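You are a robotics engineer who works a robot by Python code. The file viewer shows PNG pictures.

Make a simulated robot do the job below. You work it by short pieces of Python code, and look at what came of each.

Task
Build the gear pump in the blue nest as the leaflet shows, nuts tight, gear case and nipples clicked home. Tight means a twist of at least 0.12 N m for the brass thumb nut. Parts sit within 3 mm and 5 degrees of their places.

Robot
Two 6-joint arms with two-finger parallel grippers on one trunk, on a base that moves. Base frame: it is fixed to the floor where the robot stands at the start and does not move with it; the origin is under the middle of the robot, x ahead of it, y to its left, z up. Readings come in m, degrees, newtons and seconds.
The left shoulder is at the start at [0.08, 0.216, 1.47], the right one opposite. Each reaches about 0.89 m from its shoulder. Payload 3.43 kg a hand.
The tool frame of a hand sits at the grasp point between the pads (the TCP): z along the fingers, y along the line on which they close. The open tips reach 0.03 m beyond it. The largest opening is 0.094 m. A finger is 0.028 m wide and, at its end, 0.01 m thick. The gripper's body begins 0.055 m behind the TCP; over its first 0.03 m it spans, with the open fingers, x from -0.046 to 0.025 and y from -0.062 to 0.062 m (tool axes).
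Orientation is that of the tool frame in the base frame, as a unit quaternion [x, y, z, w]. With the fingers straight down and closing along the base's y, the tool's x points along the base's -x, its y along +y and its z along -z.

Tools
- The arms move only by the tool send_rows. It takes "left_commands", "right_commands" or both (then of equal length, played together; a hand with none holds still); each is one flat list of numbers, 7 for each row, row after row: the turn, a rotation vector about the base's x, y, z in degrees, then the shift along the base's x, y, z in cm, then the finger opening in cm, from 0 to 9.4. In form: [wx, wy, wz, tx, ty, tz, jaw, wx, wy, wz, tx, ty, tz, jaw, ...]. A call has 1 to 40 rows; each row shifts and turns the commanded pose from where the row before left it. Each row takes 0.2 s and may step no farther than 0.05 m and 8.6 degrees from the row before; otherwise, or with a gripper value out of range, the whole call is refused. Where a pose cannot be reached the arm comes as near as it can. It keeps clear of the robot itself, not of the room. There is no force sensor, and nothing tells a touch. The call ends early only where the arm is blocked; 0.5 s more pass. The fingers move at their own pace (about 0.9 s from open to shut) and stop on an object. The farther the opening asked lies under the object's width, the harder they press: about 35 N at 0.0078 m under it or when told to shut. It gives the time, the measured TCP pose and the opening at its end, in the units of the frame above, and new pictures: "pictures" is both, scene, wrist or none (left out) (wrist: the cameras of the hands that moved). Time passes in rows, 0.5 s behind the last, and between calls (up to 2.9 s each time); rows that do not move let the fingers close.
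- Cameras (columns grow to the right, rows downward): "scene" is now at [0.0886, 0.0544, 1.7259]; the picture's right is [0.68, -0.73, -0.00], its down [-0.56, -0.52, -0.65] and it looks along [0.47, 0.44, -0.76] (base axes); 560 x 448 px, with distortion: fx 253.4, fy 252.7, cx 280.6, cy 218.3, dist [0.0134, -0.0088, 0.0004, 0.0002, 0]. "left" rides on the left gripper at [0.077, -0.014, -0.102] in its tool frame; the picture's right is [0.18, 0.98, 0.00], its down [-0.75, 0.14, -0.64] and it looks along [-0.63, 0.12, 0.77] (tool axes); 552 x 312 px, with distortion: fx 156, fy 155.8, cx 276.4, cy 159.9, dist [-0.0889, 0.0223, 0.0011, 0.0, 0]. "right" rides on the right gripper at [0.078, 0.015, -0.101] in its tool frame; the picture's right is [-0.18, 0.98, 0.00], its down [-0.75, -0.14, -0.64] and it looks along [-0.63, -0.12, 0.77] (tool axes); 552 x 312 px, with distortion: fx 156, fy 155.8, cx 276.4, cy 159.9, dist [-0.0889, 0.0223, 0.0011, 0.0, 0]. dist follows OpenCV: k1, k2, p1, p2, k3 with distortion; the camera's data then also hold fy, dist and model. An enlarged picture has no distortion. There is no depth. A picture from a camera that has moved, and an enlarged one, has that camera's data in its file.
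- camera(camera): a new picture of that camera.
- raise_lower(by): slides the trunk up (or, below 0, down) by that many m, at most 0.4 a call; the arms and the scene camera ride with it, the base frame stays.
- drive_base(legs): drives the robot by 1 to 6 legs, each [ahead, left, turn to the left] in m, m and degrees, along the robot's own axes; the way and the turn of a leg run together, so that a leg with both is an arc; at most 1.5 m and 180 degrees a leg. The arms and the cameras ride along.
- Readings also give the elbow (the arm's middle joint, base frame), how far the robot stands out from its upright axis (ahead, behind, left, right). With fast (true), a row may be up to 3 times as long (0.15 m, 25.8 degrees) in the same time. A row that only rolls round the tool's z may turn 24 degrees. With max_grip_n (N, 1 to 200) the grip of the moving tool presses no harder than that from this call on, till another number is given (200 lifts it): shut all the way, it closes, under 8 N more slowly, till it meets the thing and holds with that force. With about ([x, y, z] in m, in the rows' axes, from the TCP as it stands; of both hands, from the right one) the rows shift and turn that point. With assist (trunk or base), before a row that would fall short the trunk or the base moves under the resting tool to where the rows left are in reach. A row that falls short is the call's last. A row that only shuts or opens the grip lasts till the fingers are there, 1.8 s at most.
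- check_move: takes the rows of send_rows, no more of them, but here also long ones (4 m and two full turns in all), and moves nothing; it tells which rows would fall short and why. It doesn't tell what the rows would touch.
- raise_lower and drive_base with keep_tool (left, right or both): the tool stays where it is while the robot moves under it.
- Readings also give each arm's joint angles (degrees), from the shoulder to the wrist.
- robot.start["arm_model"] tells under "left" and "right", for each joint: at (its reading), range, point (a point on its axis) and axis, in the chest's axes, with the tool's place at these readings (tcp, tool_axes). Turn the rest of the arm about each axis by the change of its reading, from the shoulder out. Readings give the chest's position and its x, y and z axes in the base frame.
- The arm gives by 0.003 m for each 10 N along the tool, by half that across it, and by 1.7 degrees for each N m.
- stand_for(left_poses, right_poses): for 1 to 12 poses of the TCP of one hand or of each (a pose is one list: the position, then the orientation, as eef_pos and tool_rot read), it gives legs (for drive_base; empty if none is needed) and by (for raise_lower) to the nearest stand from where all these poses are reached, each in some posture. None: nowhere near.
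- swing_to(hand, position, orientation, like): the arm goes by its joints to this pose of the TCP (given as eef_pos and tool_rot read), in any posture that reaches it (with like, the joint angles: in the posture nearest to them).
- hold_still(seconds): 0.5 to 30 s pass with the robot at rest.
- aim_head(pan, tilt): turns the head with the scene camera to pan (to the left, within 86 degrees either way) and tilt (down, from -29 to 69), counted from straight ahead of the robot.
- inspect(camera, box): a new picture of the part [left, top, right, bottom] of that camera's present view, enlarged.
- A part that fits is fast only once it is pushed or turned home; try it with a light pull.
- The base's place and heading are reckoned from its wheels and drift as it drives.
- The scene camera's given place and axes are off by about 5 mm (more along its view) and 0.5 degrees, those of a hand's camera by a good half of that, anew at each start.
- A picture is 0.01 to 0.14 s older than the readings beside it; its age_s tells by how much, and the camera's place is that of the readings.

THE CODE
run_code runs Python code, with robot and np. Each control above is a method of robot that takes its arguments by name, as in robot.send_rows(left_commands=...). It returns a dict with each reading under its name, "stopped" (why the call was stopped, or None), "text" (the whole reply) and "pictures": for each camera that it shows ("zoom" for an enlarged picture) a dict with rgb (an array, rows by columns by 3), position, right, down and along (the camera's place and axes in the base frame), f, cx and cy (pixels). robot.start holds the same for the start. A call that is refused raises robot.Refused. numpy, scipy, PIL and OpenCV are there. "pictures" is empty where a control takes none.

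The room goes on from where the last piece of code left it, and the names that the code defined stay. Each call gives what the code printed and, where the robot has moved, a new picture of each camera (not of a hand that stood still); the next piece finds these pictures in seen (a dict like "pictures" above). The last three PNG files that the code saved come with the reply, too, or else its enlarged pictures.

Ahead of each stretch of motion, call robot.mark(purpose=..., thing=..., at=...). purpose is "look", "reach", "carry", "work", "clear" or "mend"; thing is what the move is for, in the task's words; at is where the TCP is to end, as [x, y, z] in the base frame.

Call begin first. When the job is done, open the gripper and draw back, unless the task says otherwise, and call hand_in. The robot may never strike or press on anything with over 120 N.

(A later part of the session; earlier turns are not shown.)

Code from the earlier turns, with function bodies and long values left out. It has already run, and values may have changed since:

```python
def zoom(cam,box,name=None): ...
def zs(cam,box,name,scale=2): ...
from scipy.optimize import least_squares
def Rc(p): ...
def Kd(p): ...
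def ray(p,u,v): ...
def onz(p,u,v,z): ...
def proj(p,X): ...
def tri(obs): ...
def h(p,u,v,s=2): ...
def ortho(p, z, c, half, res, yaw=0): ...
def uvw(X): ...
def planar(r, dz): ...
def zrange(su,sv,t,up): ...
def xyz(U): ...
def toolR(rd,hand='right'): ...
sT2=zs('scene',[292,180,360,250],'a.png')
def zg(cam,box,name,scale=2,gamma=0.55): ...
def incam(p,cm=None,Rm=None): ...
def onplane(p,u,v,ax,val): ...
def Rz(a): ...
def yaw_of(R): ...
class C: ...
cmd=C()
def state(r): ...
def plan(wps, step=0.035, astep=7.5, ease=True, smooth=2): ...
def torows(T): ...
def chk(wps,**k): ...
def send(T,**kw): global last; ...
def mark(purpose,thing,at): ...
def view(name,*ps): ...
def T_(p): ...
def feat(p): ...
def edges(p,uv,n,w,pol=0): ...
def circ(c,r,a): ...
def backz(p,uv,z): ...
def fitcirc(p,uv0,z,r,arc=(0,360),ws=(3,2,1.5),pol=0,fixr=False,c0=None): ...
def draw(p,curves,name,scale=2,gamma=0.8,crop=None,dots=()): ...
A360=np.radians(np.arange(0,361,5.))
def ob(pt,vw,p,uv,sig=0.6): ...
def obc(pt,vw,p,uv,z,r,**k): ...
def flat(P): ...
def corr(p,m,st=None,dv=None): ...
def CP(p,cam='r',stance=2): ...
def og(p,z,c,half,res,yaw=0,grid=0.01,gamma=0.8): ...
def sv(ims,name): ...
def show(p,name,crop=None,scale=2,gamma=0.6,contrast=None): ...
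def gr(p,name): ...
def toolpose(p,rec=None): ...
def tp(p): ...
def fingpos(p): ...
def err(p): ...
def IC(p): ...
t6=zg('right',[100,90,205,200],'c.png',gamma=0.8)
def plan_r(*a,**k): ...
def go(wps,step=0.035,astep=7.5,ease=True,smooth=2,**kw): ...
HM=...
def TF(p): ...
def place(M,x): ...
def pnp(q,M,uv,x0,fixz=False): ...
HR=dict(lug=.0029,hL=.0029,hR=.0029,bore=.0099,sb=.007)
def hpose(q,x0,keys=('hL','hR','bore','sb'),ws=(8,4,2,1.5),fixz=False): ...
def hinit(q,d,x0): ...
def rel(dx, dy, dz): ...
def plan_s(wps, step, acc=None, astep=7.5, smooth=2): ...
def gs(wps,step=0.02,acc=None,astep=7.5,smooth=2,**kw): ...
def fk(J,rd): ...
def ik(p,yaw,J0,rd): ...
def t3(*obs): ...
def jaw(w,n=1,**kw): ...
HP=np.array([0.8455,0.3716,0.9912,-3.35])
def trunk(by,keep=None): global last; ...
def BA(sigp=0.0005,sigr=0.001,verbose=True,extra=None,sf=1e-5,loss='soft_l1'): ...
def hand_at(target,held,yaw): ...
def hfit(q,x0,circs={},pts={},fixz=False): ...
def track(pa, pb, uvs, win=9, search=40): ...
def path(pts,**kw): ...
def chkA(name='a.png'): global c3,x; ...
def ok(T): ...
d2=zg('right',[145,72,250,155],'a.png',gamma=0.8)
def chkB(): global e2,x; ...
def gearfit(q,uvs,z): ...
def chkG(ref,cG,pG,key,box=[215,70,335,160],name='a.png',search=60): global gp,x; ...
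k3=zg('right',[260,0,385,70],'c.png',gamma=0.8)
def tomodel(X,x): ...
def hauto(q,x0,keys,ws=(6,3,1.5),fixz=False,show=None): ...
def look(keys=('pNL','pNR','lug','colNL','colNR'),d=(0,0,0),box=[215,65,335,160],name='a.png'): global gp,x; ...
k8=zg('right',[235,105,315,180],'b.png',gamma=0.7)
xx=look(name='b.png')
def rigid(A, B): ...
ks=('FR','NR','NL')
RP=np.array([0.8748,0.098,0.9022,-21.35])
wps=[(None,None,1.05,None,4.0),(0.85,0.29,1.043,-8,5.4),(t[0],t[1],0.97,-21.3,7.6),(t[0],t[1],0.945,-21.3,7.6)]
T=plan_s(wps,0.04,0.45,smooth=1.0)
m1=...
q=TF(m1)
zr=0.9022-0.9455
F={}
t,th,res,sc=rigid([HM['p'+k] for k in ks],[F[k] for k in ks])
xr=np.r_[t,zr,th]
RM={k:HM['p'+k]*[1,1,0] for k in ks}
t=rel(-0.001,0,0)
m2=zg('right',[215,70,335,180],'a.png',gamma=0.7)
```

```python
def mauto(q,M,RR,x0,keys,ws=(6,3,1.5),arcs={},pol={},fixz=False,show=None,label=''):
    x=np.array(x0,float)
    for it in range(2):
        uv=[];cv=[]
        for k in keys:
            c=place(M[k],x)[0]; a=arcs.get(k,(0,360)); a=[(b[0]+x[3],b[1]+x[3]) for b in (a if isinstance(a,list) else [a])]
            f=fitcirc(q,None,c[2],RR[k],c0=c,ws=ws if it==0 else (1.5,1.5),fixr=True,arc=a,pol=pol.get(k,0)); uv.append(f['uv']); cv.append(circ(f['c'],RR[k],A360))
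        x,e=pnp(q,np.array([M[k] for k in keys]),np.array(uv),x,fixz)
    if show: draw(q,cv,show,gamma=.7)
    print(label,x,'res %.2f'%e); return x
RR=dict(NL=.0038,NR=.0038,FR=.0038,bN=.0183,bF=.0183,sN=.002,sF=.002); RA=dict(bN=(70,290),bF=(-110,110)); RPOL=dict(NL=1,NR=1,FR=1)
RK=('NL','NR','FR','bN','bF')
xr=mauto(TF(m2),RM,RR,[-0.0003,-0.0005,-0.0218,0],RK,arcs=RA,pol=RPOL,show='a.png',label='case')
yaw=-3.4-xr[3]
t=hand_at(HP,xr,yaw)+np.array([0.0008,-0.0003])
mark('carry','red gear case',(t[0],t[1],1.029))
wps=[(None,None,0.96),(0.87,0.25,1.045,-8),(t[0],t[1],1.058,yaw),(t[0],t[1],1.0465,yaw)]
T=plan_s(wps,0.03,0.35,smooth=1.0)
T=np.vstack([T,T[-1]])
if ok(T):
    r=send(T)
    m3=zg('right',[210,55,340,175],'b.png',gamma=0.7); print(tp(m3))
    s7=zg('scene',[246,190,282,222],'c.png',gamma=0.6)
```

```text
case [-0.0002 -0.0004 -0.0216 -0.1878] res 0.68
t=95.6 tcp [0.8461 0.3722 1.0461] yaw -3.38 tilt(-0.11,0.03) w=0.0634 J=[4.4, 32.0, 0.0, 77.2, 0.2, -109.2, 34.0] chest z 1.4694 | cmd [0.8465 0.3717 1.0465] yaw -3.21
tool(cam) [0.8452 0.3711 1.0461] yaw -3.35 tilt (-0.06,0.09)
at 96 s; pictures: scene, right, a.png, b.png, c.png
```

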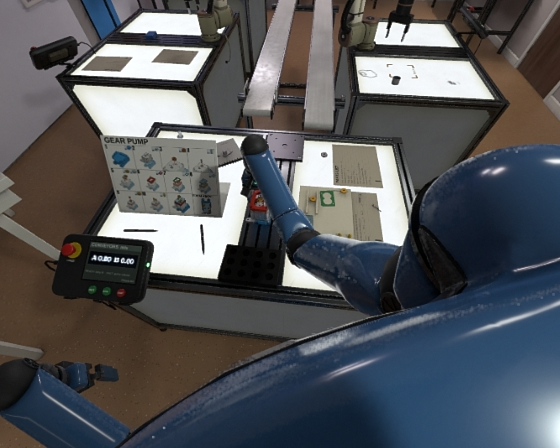

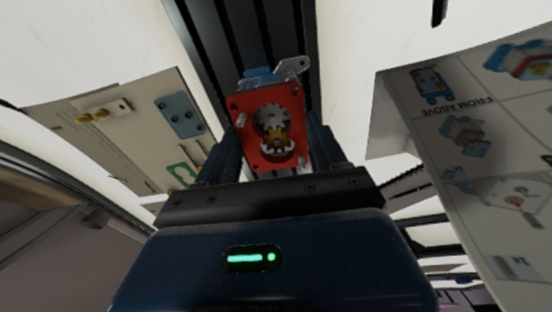

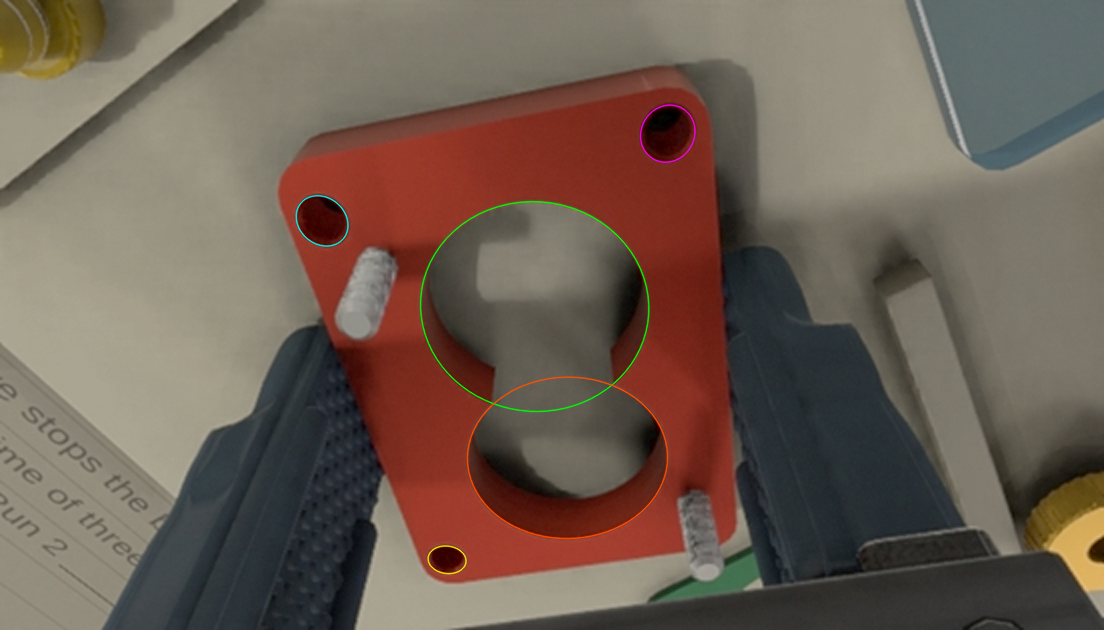

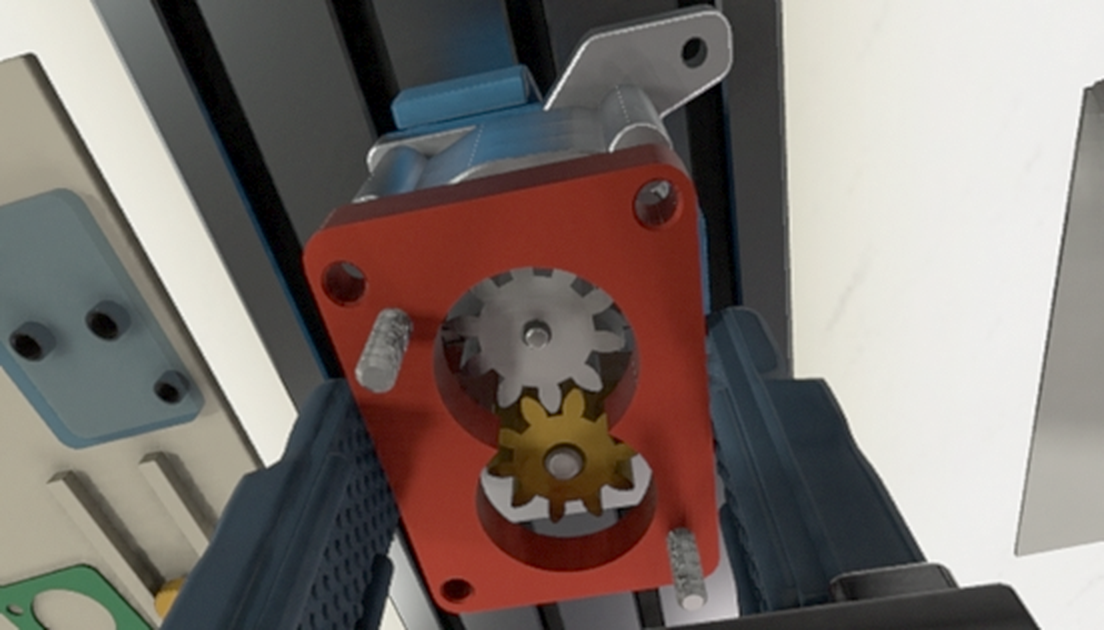

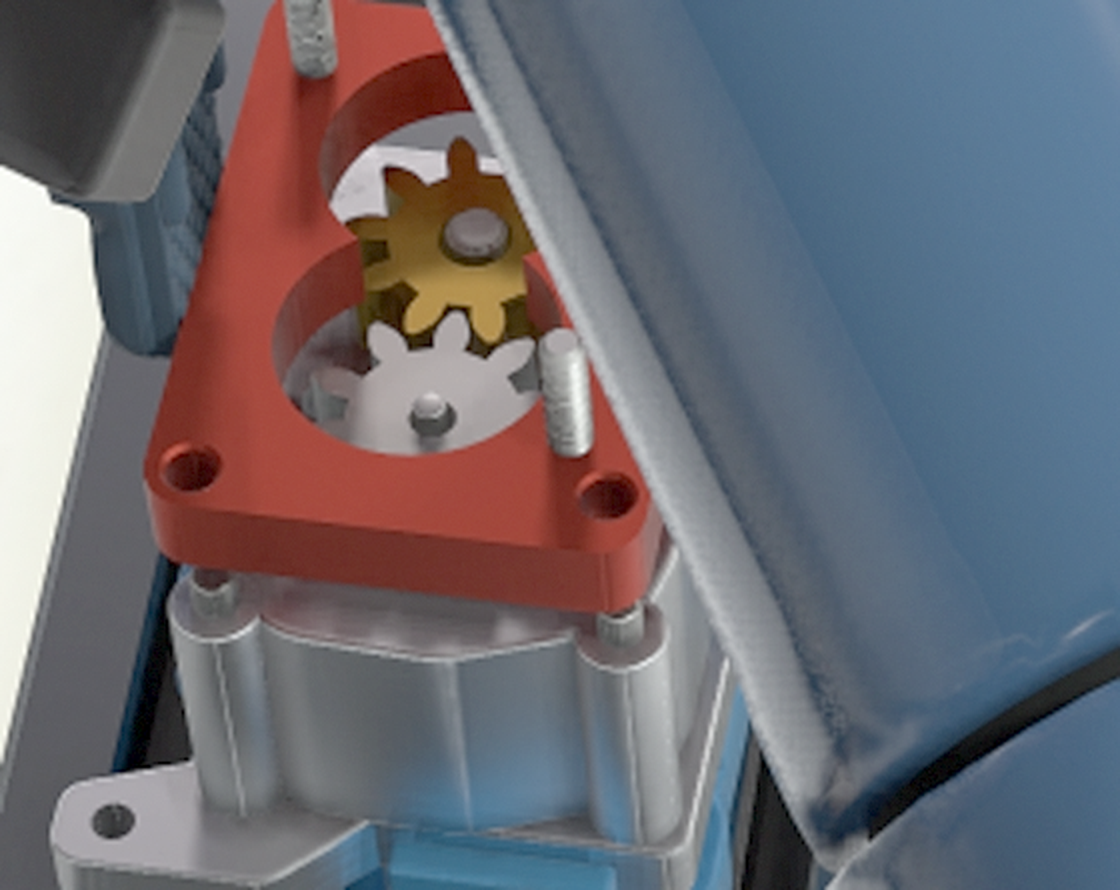

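```python
q=TF(k8)
f=fitcirc(q,(535,268),xx[2]+0.0146,0.002); print(tomodel(f['c'],xx)*1000,f['r'],HM['st']*1000)
f=fitcirc(q,(579,465),xx[2]+0.0141,0.0030); print(tomodel(f['c'],xx)*1000,f['r'])
HM['shaft']=np.array([0.0176,0.0019,0.0141]); HR['shaft']=0.003; HM['st']=np.array([-0.0125,0.0019,0.0146])
m4=zg('right',[245,100,305,165],'a.png',gamma=0.7)
q=TF(m3)
d=dict(lug=(694,52),st=(536,337),shaft=(563,464))
x=hinit(q,d,[0,0,-0.052,0]); print(x)
x=hauto(q,x,('lug','st','shaft','colNL'),ws=(2,1.5),show='b.png')
xr=mauto(q,RM,RR,xr,RK,arcs=RA,pol=RPOL,ws=(2,1.5),label='case')
```

```text
[-12.5343   2.0541  14.6   ] 0.002009595599986073 [-12.8314   2.0186  14.7073]
[17.8397  1.8335 14.1   ] 0.003115644573145291
[ 0.0003 -0.0007 -0.0515 -0.5223]
housing [ 0.0001 -0.0009 -0.0511 -0.8637] res 0.46
case [-0.0003 -0.0004 -0.0215 -0.0238] res 0.34
at 96 s; pictures: a.png, b.png
```

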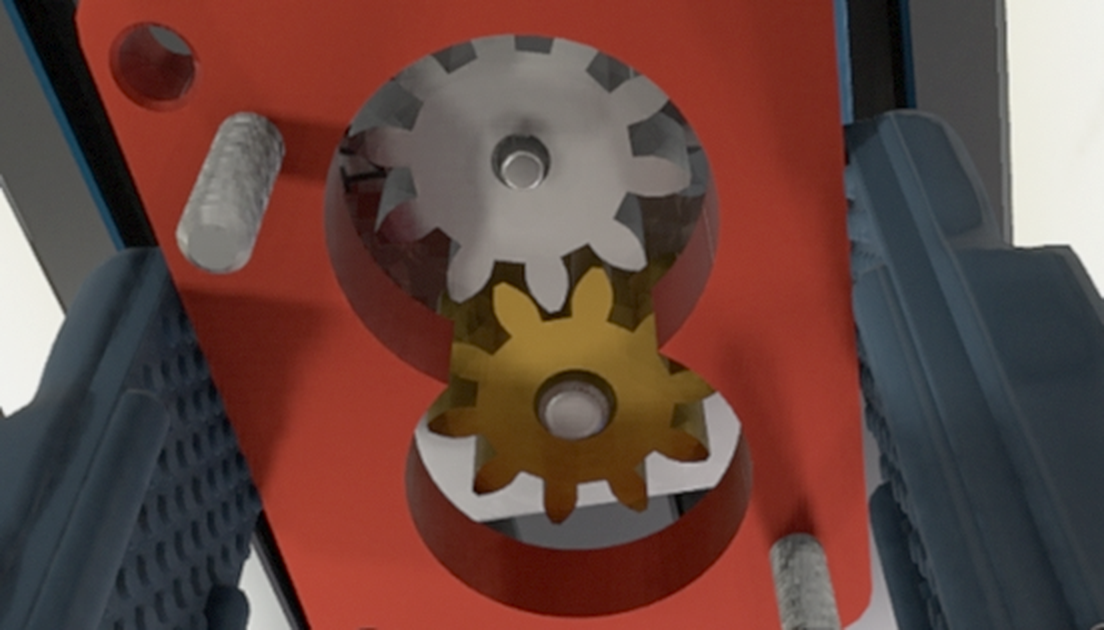

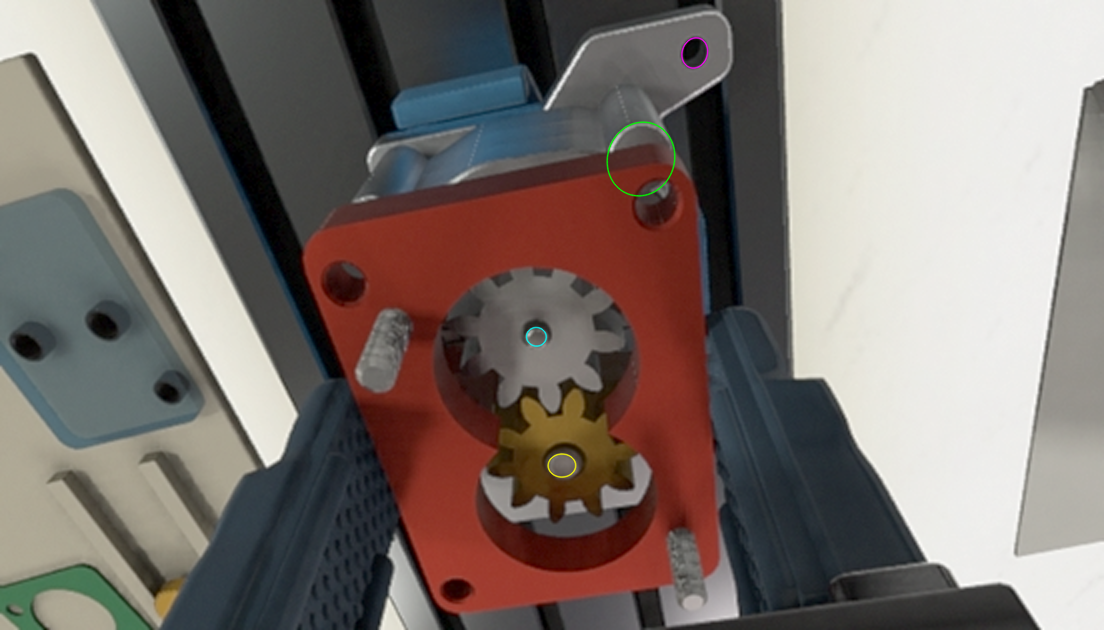

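```python
def fitline(q,uva,uvb,z,w=3,pol=0):
    a=np.array(h(q,*uva)[1:]); b=np.array(h(q,*uvb)[1:]); n_=int(np.linalg.norm(b-a)/1.5)
    for it in range(2):
        uv=a+np.linspace(0,1,n_)[:,None]*(b-a); d=(b-a)/np.linalg.norm(b-a); n=np.tile([-d[1],d[0]],(n_,1))
        E,s=edges(q,uv,n,w if it==0 else 1.5,pol); off=((E-uv)*n).sum(1); tt=np.linspace(0,1,n_)
        so=least_squares(lambda c:c[0]+(c[1]-c[0])*tt-off,[0,0],loss='cauchy',f_scale=0.2); a,b=a+so.x[0]*n[0],b+so.x[1]*n[0]
    X=backz(q,np.array([a,b]),z); d=X[1]-X[0]
    return X,np.degrees(np.arctan2(d[1],d[0])),float(np.median(np.abs(so.fun)))
m5=zg('right',[228,50,318,112],'a.png',gamma=0.7)
q=TF(m4)
f=fitcirc(q,(522,170),x[2]+0.0146,0.002); print('stub',f['c'],f['r'],'case bore',place(RM['bN'],xr))
f=fitcirc(q,(575,413),x[2]+0.0141,0.0031); print('shaft',f['c'],f['r'],'case bore',place(RM['bF'],xr))
gearfit(q,[(500,282),(601,268),(707,455),(640,511),(559,521),(476,493),(430,428)],x[2]+0.012)
for k,arc in RA.items():
    f=fitcirc(q,None,xr[2],0.0183,c0=place(RM[k],xr)[0],arc=arc,ws=(4,2,1.5)); print(k,f['c'],f['r'])
```

```text
stub [-0.0122  0.0015 -0.0365] 0.002089259594188481 case bore [[-0.0129  0.0017 -0.0215]]
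shaft [ 0.0183  0.001  -0.037 ] 0.003242622516062352 case bore [[ 0.0172  0.0017 -0.0215]]
gear centre [0.018  0.0013] tip r 0.0175 phase 17.7 res 0.0002
bN [-0.0129  0.0018 -0.0215] 0.018293765366358083
bF [ 0.0172  0.0017 -0.0215] 0.018336770184745634
at 96 s; pictures: a.png
```

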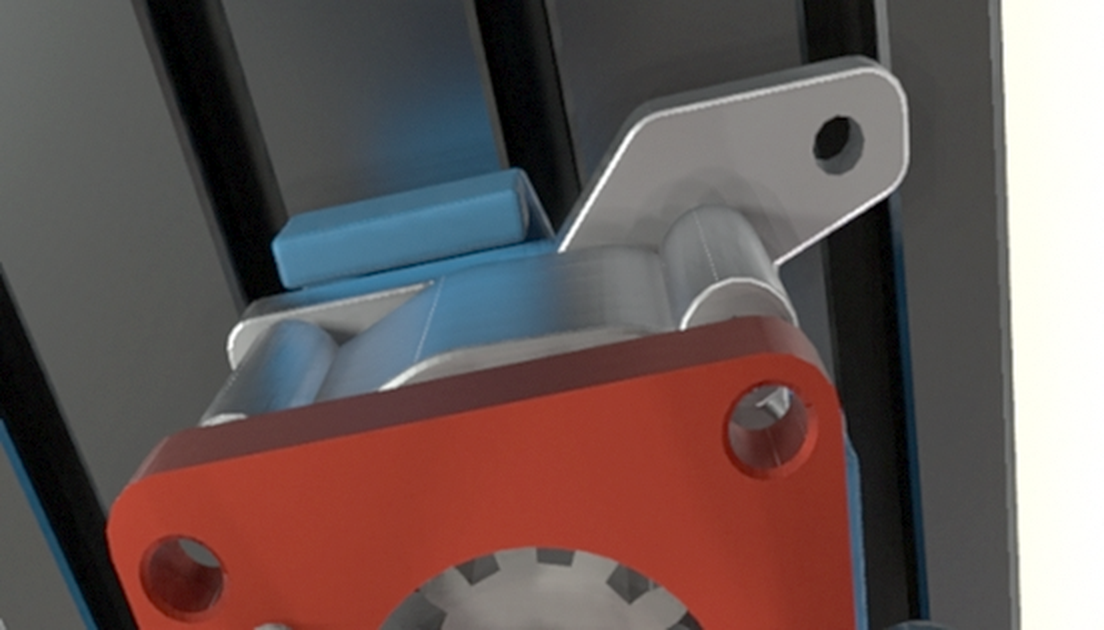

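```python
q=TF(m5)
print('case front top',fitline(q,(170,471),(740,357),xr[2]))
print('case front bottom',fitline(q,(200,428),(730,319),xr[2]-0.0125))
print('lug front bottom',fitline(q,(660,100),(845,59),x[2]-0.049))
print('lug front top',fitline(q,(660,112),(855,69),x[2]-0.0405))
print('flange front top',fitline(q,(260,318),(420,284),x[2]-0.0405))
print('nest wall',fitline(q,(300,211),(505,170),x[2]-0.055))
f=fitcirc(q,(838,145),x[2]-0.0399,0.0027); print('lug hole',f['c'],f['r'],place(HM['lug'],x))
f=fitcirc(q,None,x[2],0.0062,c0=place(HM['colNL'],x)[0],arc=(110,240),fixr=True); print('colNL',f['c'],place(HM['colNL'],x),place(RM['NL'],xr))
```

```text
case front top (array([[-0.0429, -0.0238, -0.0215],
       [-0.0427,  0.0243, -0.0215]]), np.float64(89.73896373796289), 0.03236749472255224)
case front bottom (array([[-0.0428, -0.0238, -0.034 ],
       [-0.0426,  0.0245, -0.034 ]]), np.float64(89.7552397795283), 0.10786959236649188)
lug front bottom (array([[-0.0521,  0.0226, -0.1001],
       [-0.052 ,  0.0442, -0.1001]]), np.float64(89.83597842749238), 0.11055687606131143)
lug front top (array([[-0.0518,  0.0222, -0.0916],
       [-0.0516,  0.0442, -0.0916]]), np.float64(89.54532046671231), 0.03962968609183345)
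flange front top (array([[-0.0401, -0.0292, -0.0916],
       [-0.0399, -0.009 , -0.0916]]), np.float64(89.39035235475605), 0.03736526640515023)
nest wall (array([[-0.0478, -0.0237, -0.1061],
       [-0.0475,  0.0027, -0.1061]]), np.float64(89.45369306132314), 0.049320044596349824)
lug hole [-0.0447  0.0418 -0.091 ] 0.0028271974997755695 [[-0.0448  0.0418 -0.091 ]]
colNL [-0.0359  0.0258 -0.0511] [[-0.0361  0.0257 -0.0511]] [[-0.0369  0.0256 -0.0215]]
at 96 s; pictures: none, as the robot has not moved
```

```python
r=path([(0.5,-0.1,-1.5,-0.3),(0.8,-0.15,-3.2,-0.4),(0.8,-0.15,-3.8,-0.4)])
def lookR(d):
    global x,xr,gp
    gp=zoom('right',[215,55,335,170]); print(tp(gp)); q=TF(gp)
    x=hauto(q,x-np.r_[np.array(d[:3])/1000,d[3]],('lug','st','shaft'),ws=(4,2,1.5),show='a.png')
    xr=mauto(q,RM,RR,xr,RK,arcs=RA,pol=RPOL,ws=(3,1.5),label='case')
    print('housing - case',(x[:3]-xr[:3])*1000,x[3]-xr[3],' gap',(xr[2]-0.0125-x[2])*1000)
lookR((0.8,-0.15,-3.8,-0.4))
```

```text
t=96.2 tcp [0.8479 0.3715 1.0435] yaw -3.38 tilt(-0.11,0.03) w=0.0634 J=[4.4, 32.0, 0.0, 76.7, 0.1, -108.7, 34.0] chest z 1.4694 | cmd [0.8473 0.3715 1.0427] yaw -3.61
tool(cam) [0.8466 0.3703 1.0432] yaw -3.41 tilt (-0.19,0.10)
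housing [-0.0003 -0.0012 -0.0481 -0.7899] res 0.63
case [-0.0002 -0.0004 -0.0215 -0.0547] res 0.29
housing - case [ -0.1115  -0.8184 -26.6035] -0.7352323508764297  gap 14.103492496524373
at 96 s; pictures: scene, a.png
```

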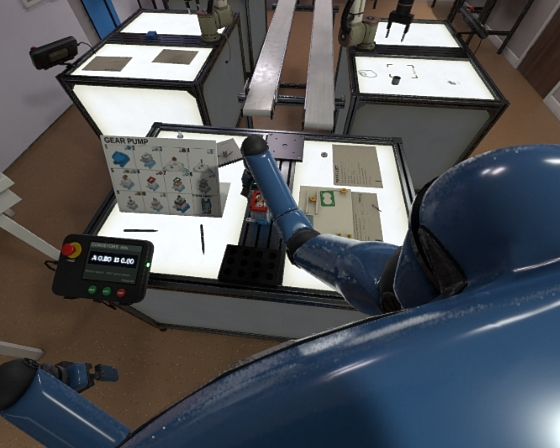

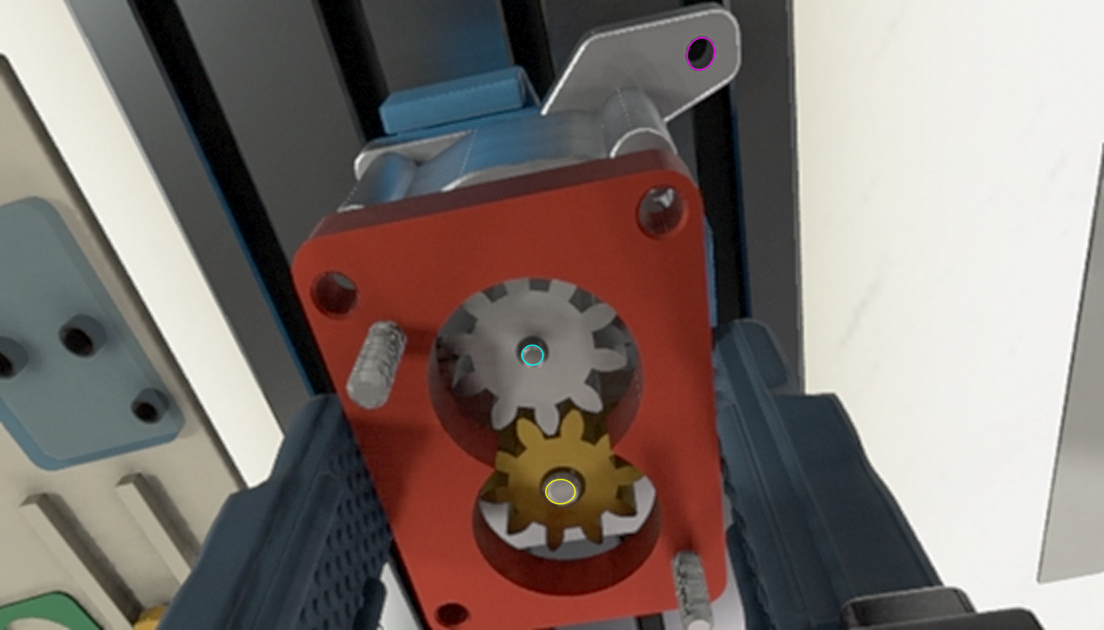

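```python
r=path([(0.2,-0.3,-1,-0.2),(0.25,-0.4,-2.5,-0.2),(0.25,-0.4,-4.3,-0.2),(0.25,-0.4,-6,-0.2)])
lookR((0.25,-0.4,-6,-0.3))
m6=zg('right',[228,60,318,122],'b.png',gamma=0.7)
```

```text
t=97.4 tcp [0.8482 0.3733 1.0369] yaw -3.97 tilt(-0.19,0.17) w=0.0634 J=[4.5, 31.9, 0.0, 75.6, 0.1, -107.6, 34.4] chest z 1.4694 | cmd [0.8475 0.3711 1.0367] yaw -3.81
tool(cam) [0.8451 0.3717 1.0367] yaw -3.76 tilt (-0.23,0.07)
housing [-0.0009 -0.0014 -0.0421 -0.2615] res 0.31
case [-0.0001 -0.0004 -0.0216 -0.1253] res 0.41
housing - case [ -0.7329  -1.024  -20.4957] -0.1362162378815878  gap 7.9956684193895065
at 97 s; pictures: scene, right, a.png, b.png
```

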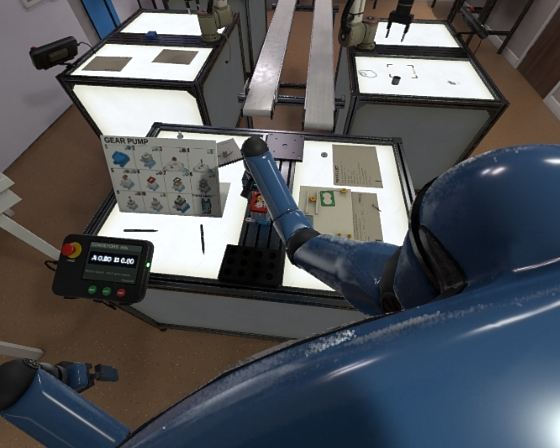

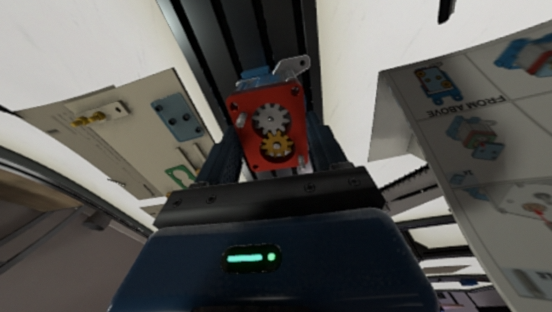

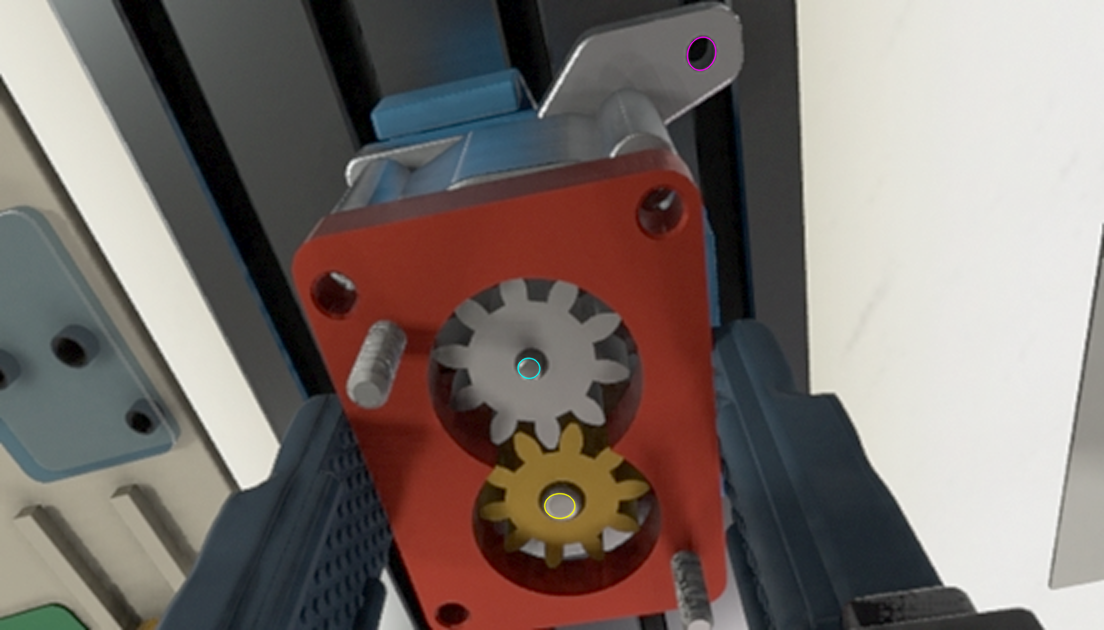

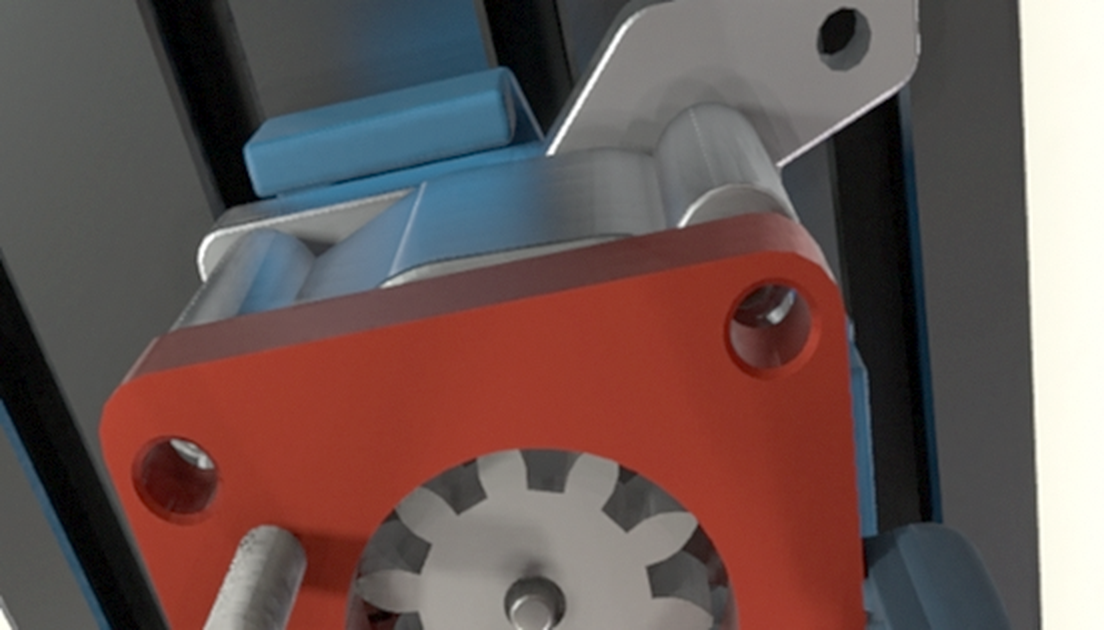

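```python
q=TF(m6)
f=fitcirc(q,None,x[2],0.0062,c0=place(HM['colNL'],x)[0],arc=(120,235),fixr=True); print('colNL',f['c'],place(RM['NL'],xr))
r=path([(-0.2,-0.4,-0.3),(-0.3,-0.5,-1.2),(-0.3,-0.5,-2.6),(-0.3,-0.5,-4.2)])
lookR((-0.3,-0.7,-4.2,0))
```

```text
colNL [-0.0372  0.0247 -0.0421] [[-0.0367  0.0256 -0.0216]]
t=98.6 tcp [0.8478 0.3708 1.033 ] yaw -3.97 tilt(-0.19,0.17) w=0.0634 J=[4.5, 31.6, 0.0, 75.4, 0.2, -107.1, 34.4] chest z 1.4694 | cmd [0.8472 0.3706 1.0325] yaw -3.81
tool(cam) [0.8454 0.371  1.0329] yaw -3.80 tilt (-0.19,0.04)
housing [-0.0003 -0.0006 -0.0386 -0.258 ] res 0.59
case [-0.0001 -0.0004 -0.0216 -0.104 ] res 0.54
housing - case [ -0.2072  -0.192  -16.9285] -0.15403177566316306  gap 4.428522453982675
at 99 s; pictures: scene, right, a.png
```

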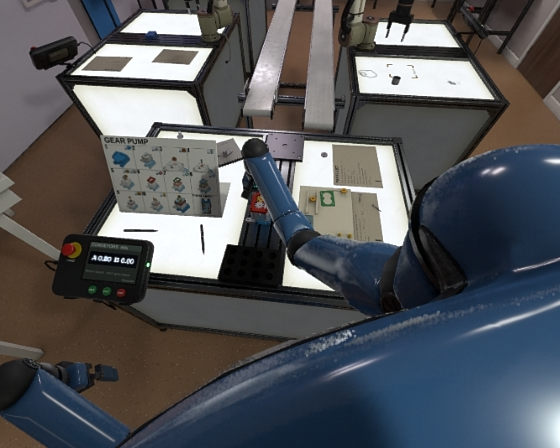

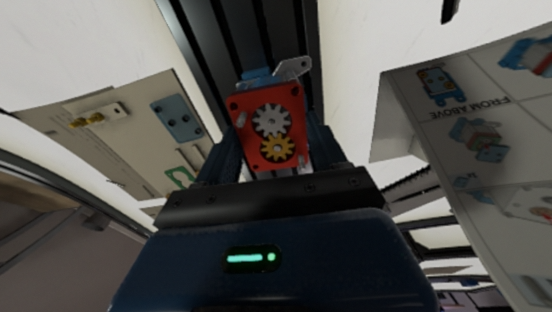

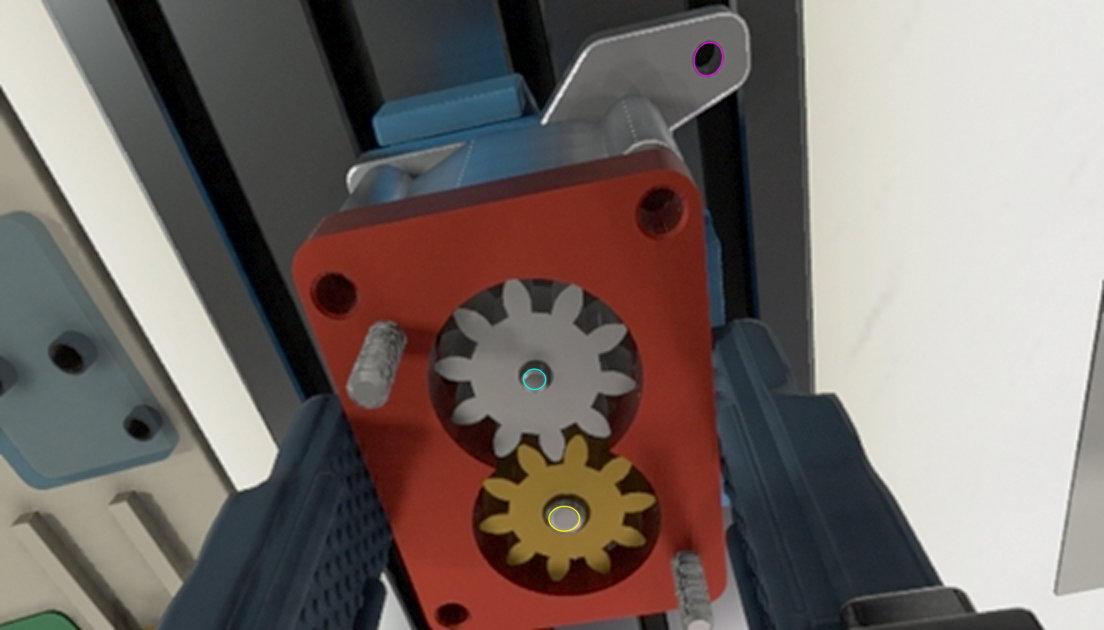

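```python
mark('work','red gear case',cmd.p-[0,0,0.005])
r=path([(0,0,-2),(0,0,-4),(0,0,-6),(0,0,-7.6),(0,0,-9)])
lookR((0,0,-4.4,0))
s8=zg('scene',[246,194,282,226],'b.png',gamma=0.6)
```

```text
t=99.8 tcp [0.8469 0.3708 1.03  ] yaw -3.97 tilt(-0.08,0.14) w=0.0634 J=[4.5, 31.7, 0.0, 74.5, 0.1, -106.3, 34.3] chest z 1.4691 | cmd [0.8472 0.3706 1.0235] yaw -3.81
tool(cam) [0.8456 0.3715 1.029 ] yaw -3.76 tilt (0.02,0.11)
housing [-0.0003 -0.0004 -0.0348 -0.2636] res 0.60
case [-0.0001 -0.0004 -0.0216 -0.1029] res 0.59
housing - case [ -0.1546  -0.0384 -13.2349] -0.16072192852591843  gap 0.7348723221947961
at 100 s; pictures: scene, right, a.png, b.png
```

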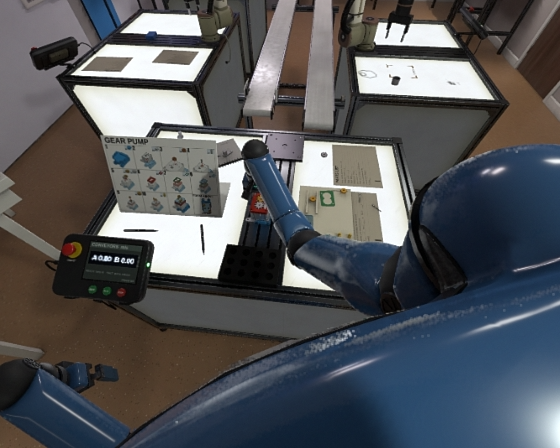

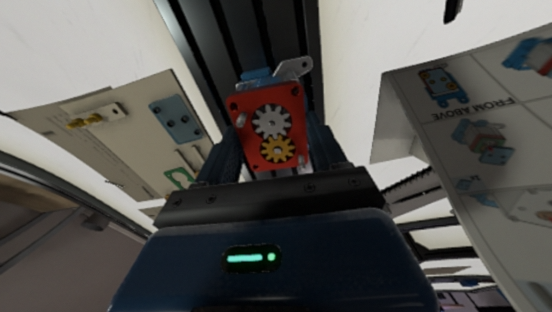

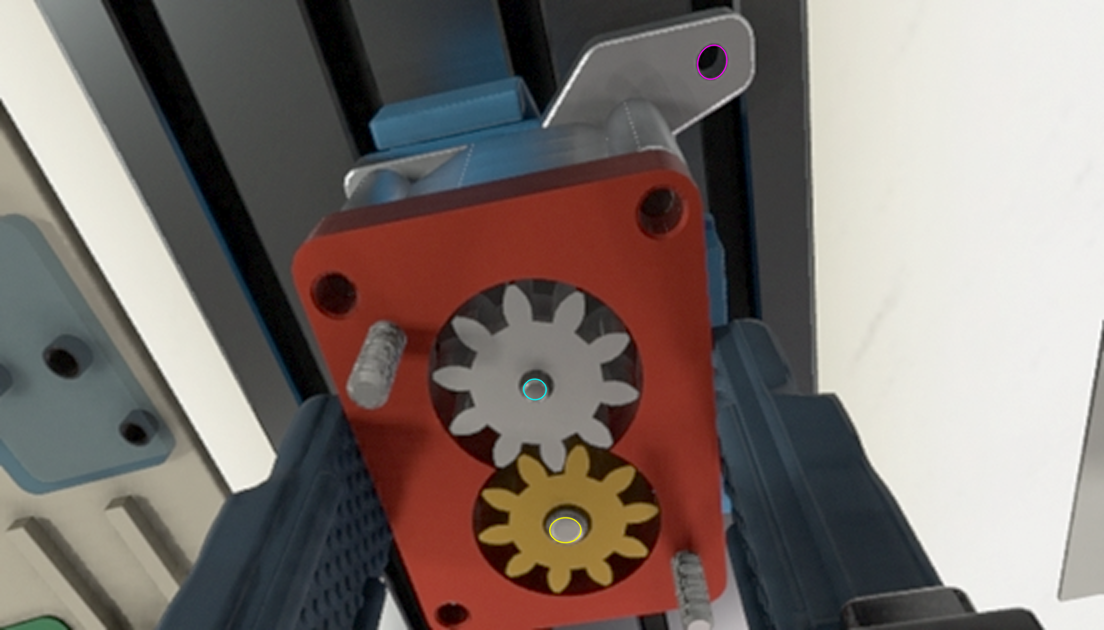

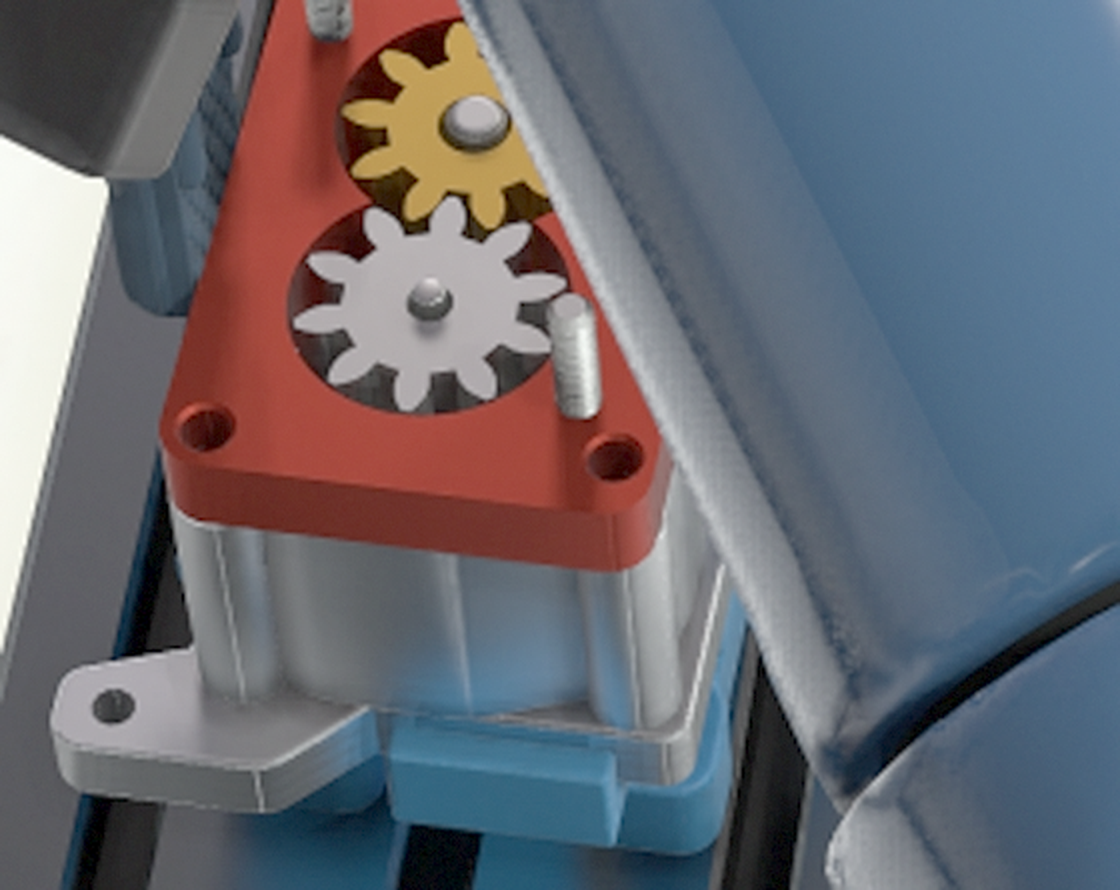

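```python
r=path([(0,0,-1.7),(0,0,-3.2)])
lookR((0,0,0,0))
```

```text
t=100.3 tcp [0.8469 0.3708 1.03  ] yaw -3.85 tilt(0.14,0.08) w=0.0634 J=[4.5, 31.8, 0.0, 74.2, 0.1, -106.1, 34.3] chest z 1.4695 | cmd [0.8472 0.3706 1.0203] yaw -3.81
tool(cam) [0.8456 0.3715 1.029 ] yaw -3.77 tilt (0.03,0.12)
housing [-0.0002 -0.0005 -0.0348 -0.2321] res 0.28
case [-0.0001 -0.0004 -0.0216 -0.159 ] res 0.51
housing - case [ -0.1067  -0.0682 -13.1708] -0.07312363625594476  gap 0.6707595648560577
at 100 s; pictures: scene, a.png
```

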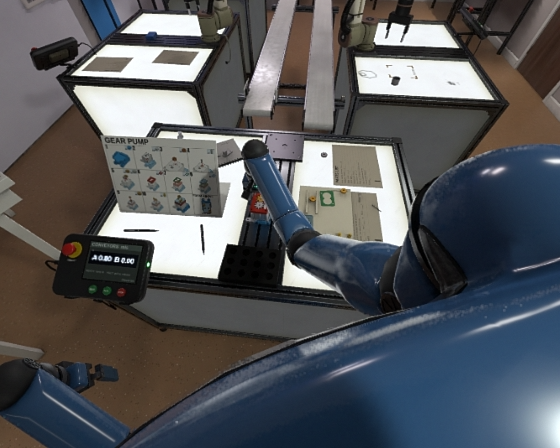

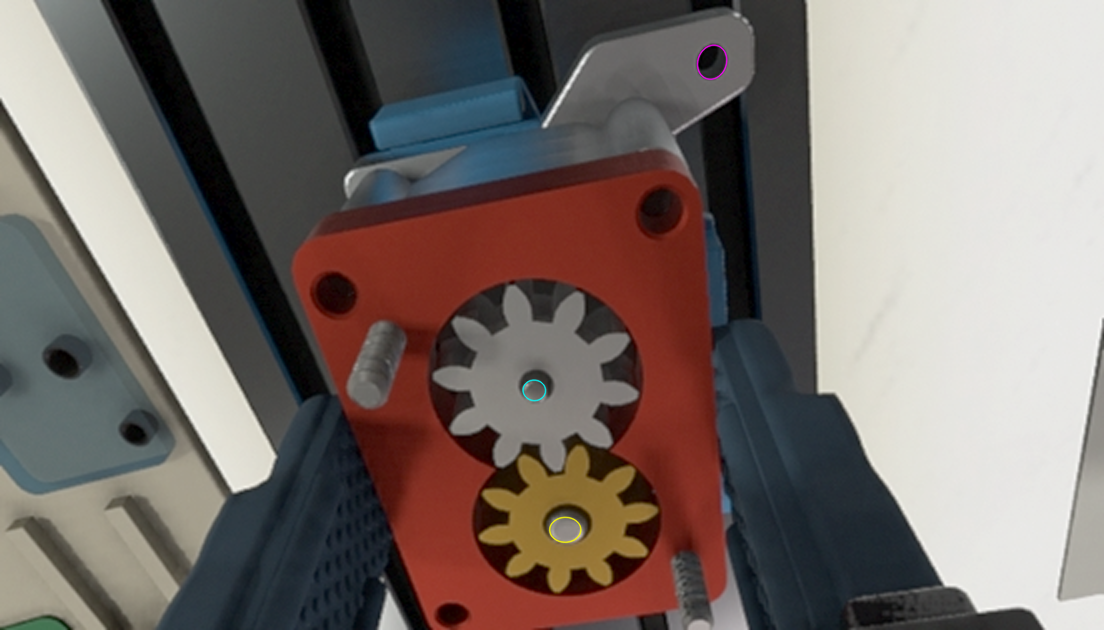

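```python
r=path([(0,0,4),(0,0,8),(0,0,10.3),(0,0,11.8),(0,0,11.8)])
lookR((0,0,0,0))
```

```text
t=101.4 tcp [0.8473 0.3709 1.0301] yaw -3.83 tilt(-0.22,0.06) w=0.0634 J=[4.5, 31.5, 0.0, 75.3, 0.2, -106.8, 34.4] chest z 1.4701 | cmd [0.8472 0.3706 1.0321] yaw -3.81
tool(cam) [0.8456 0.3704 1.0296] yaw -3.86 tilt (-0.24,0.06)
housing [-0.0003 -0.0004 -0.0348 -0.2679] res 0.62
case [-0.0001 -0.0004 -0.0216 -0.101 ] res 0.61
housing - case [ -0.1605  -0.0386 -13.2349] -0.16685792133156768  gap 0.734895904368378
at 101 s; pictures: scene, a.png
```

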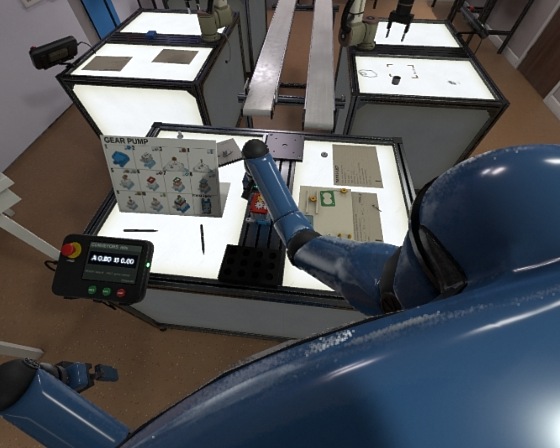

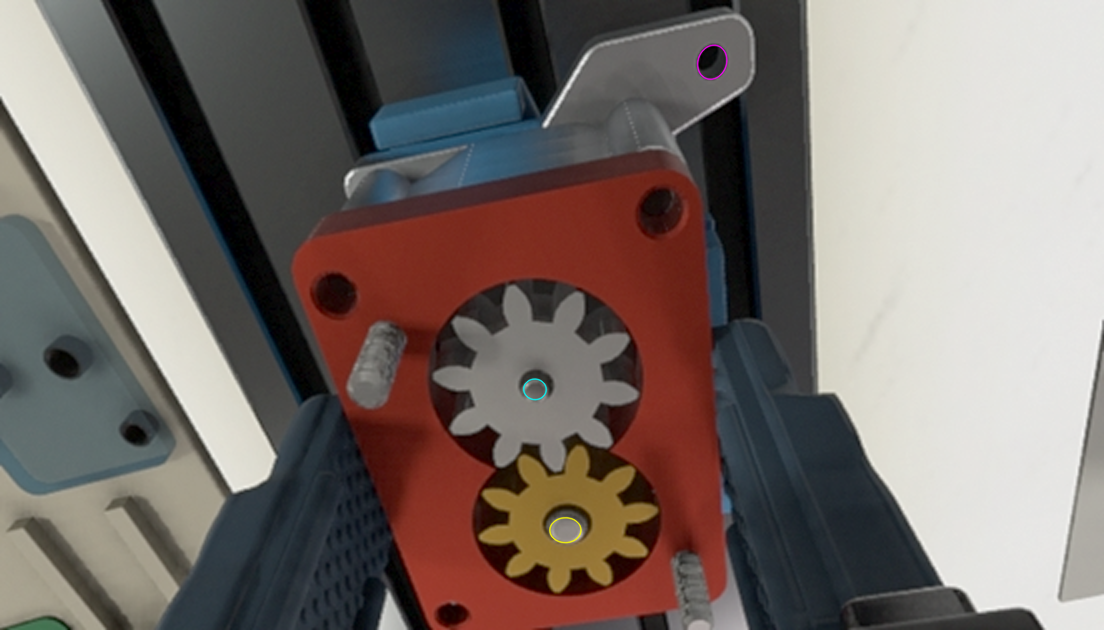

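```python
gp0=gp
r=path([(0,0,1.2),(0,0,2.2),(0,0,2.2)])
lookR((0,0,0,0))
print(track(gp0,gp,dict(wall=(515,85),cover=(62,355),lug=(712,62),stub=(535,389))))
```

```text
t=102.1 tcp [0.8492 0.371  1.0324] yaw -3.83 tilt(-0.33,0.08) w=0.0634 J=[4.5, 31.7, 0.0, 75.2, 0.2, -107.0, 34.4] chest z 1.4702 | cmd [0.8472 0.3706 1.0343] yaw -3.81
tool(cam) [0.8469 0.3719 1.0315] yaw -3.89 tilt (-0.20,0.14)
housing [-0.0002 -0.0005 -0.0348 -0.2273] res 0.30
case [-0.0001 -0.0004 -0.0216 -0.1571] res 0.52
housing - case [ -0.1013  -0.069  -13.1622] -0.07020525215542228  gap 0.6621617102452528
{'wall': (np.float64(513.9307397976518), np.float64(83.59817373752594)), 'cover': (np.float64(61.881737016141415), np.float64(348.98991803545505)), 'lug': (np.float64(711.87725546211), np.float64(62.06617223471403)), 'stub': (np.float64(534.9524516873062), np.float64(389.39445608854294))}
at 102 s; pictures: scene, a.png
```

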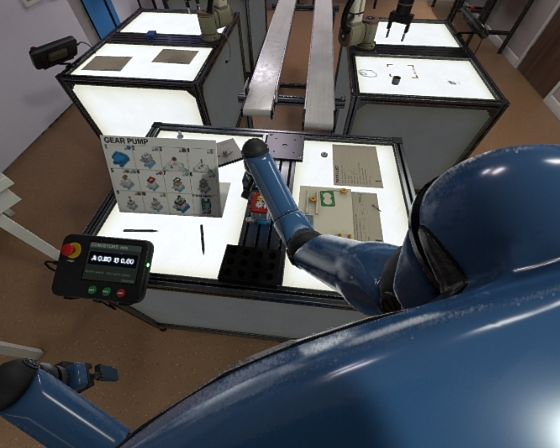

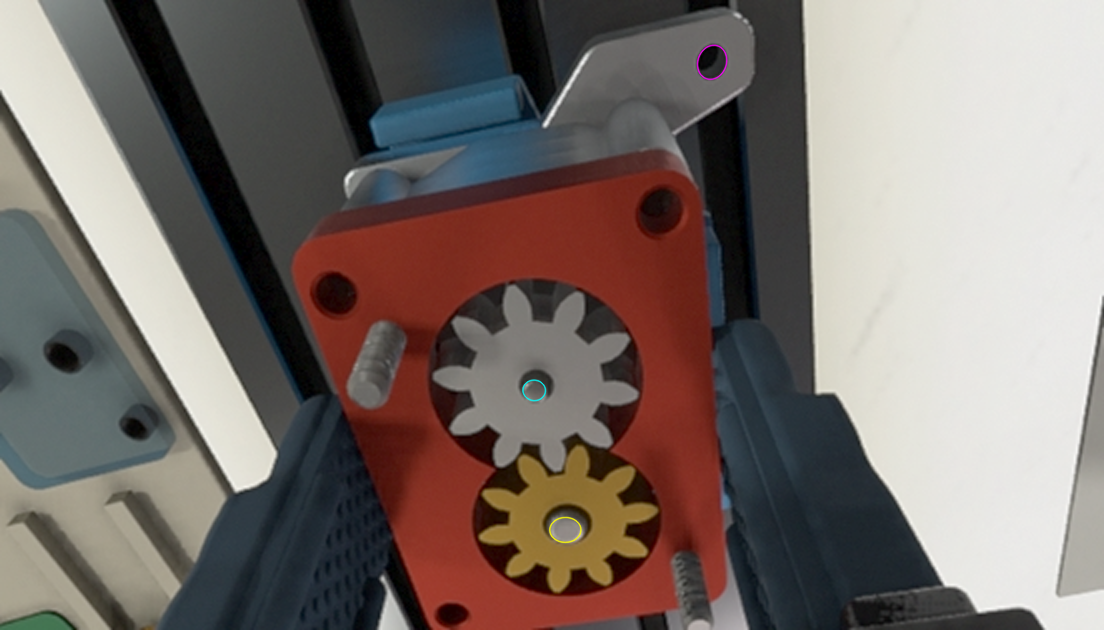

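```python
r=path([(-1.0,0,-0.3),(-1.2,0,-2.5),(-1.2,0,-4.5),(-1.2,0,-5.6)])
mark('clear','red gear case',cmd.p+[0,0,0.03])
r=jaw(7.6)
lookR((0,0,0,0))
m7=zg('right',[228,60,318,122],'b.png',gamma=0.7)
q=TF(m7)
```

```text
t=103.1 tcp [0.8466 0.3722 1.0295] yaw -3.83 tilt(-0.11,0.03) w=0.0634 J=[4.4, 31.5, 0.0, 75.1, 0.1, -106.5, 34.5] chest z 1.4704 | cmd [0.846  0.3707 1.0287] yaw -3.81
t=103.9 tcp [0.8467 0.3718 1.0291] yaw -3.83 tilt(-0.11,0.03) w=0.0764 J=[4.4, 31.4, 0.0, 75.1, 0.1, -106.5, 34.5] chest z 1.4693 | cmd [0.846  0.3707 1.0287] yaw -3.81
tool(cam) [0.8458 0.372  1.0302] yaw -3.87 tilt (-0.02,0.11)
housing [ 0.0009 -0.0009 -0.0348 -0.4435] res 0.33
case [ 0.0013 -0.0009 -0.0218 -0.0252] res 0.67
housing - case [ -0.3749  -0.0155 -12.9672] -0.4182816122193333  gap 0.4671878374133964
at 104 s; pictures: scene, right, a.png, b.png
```

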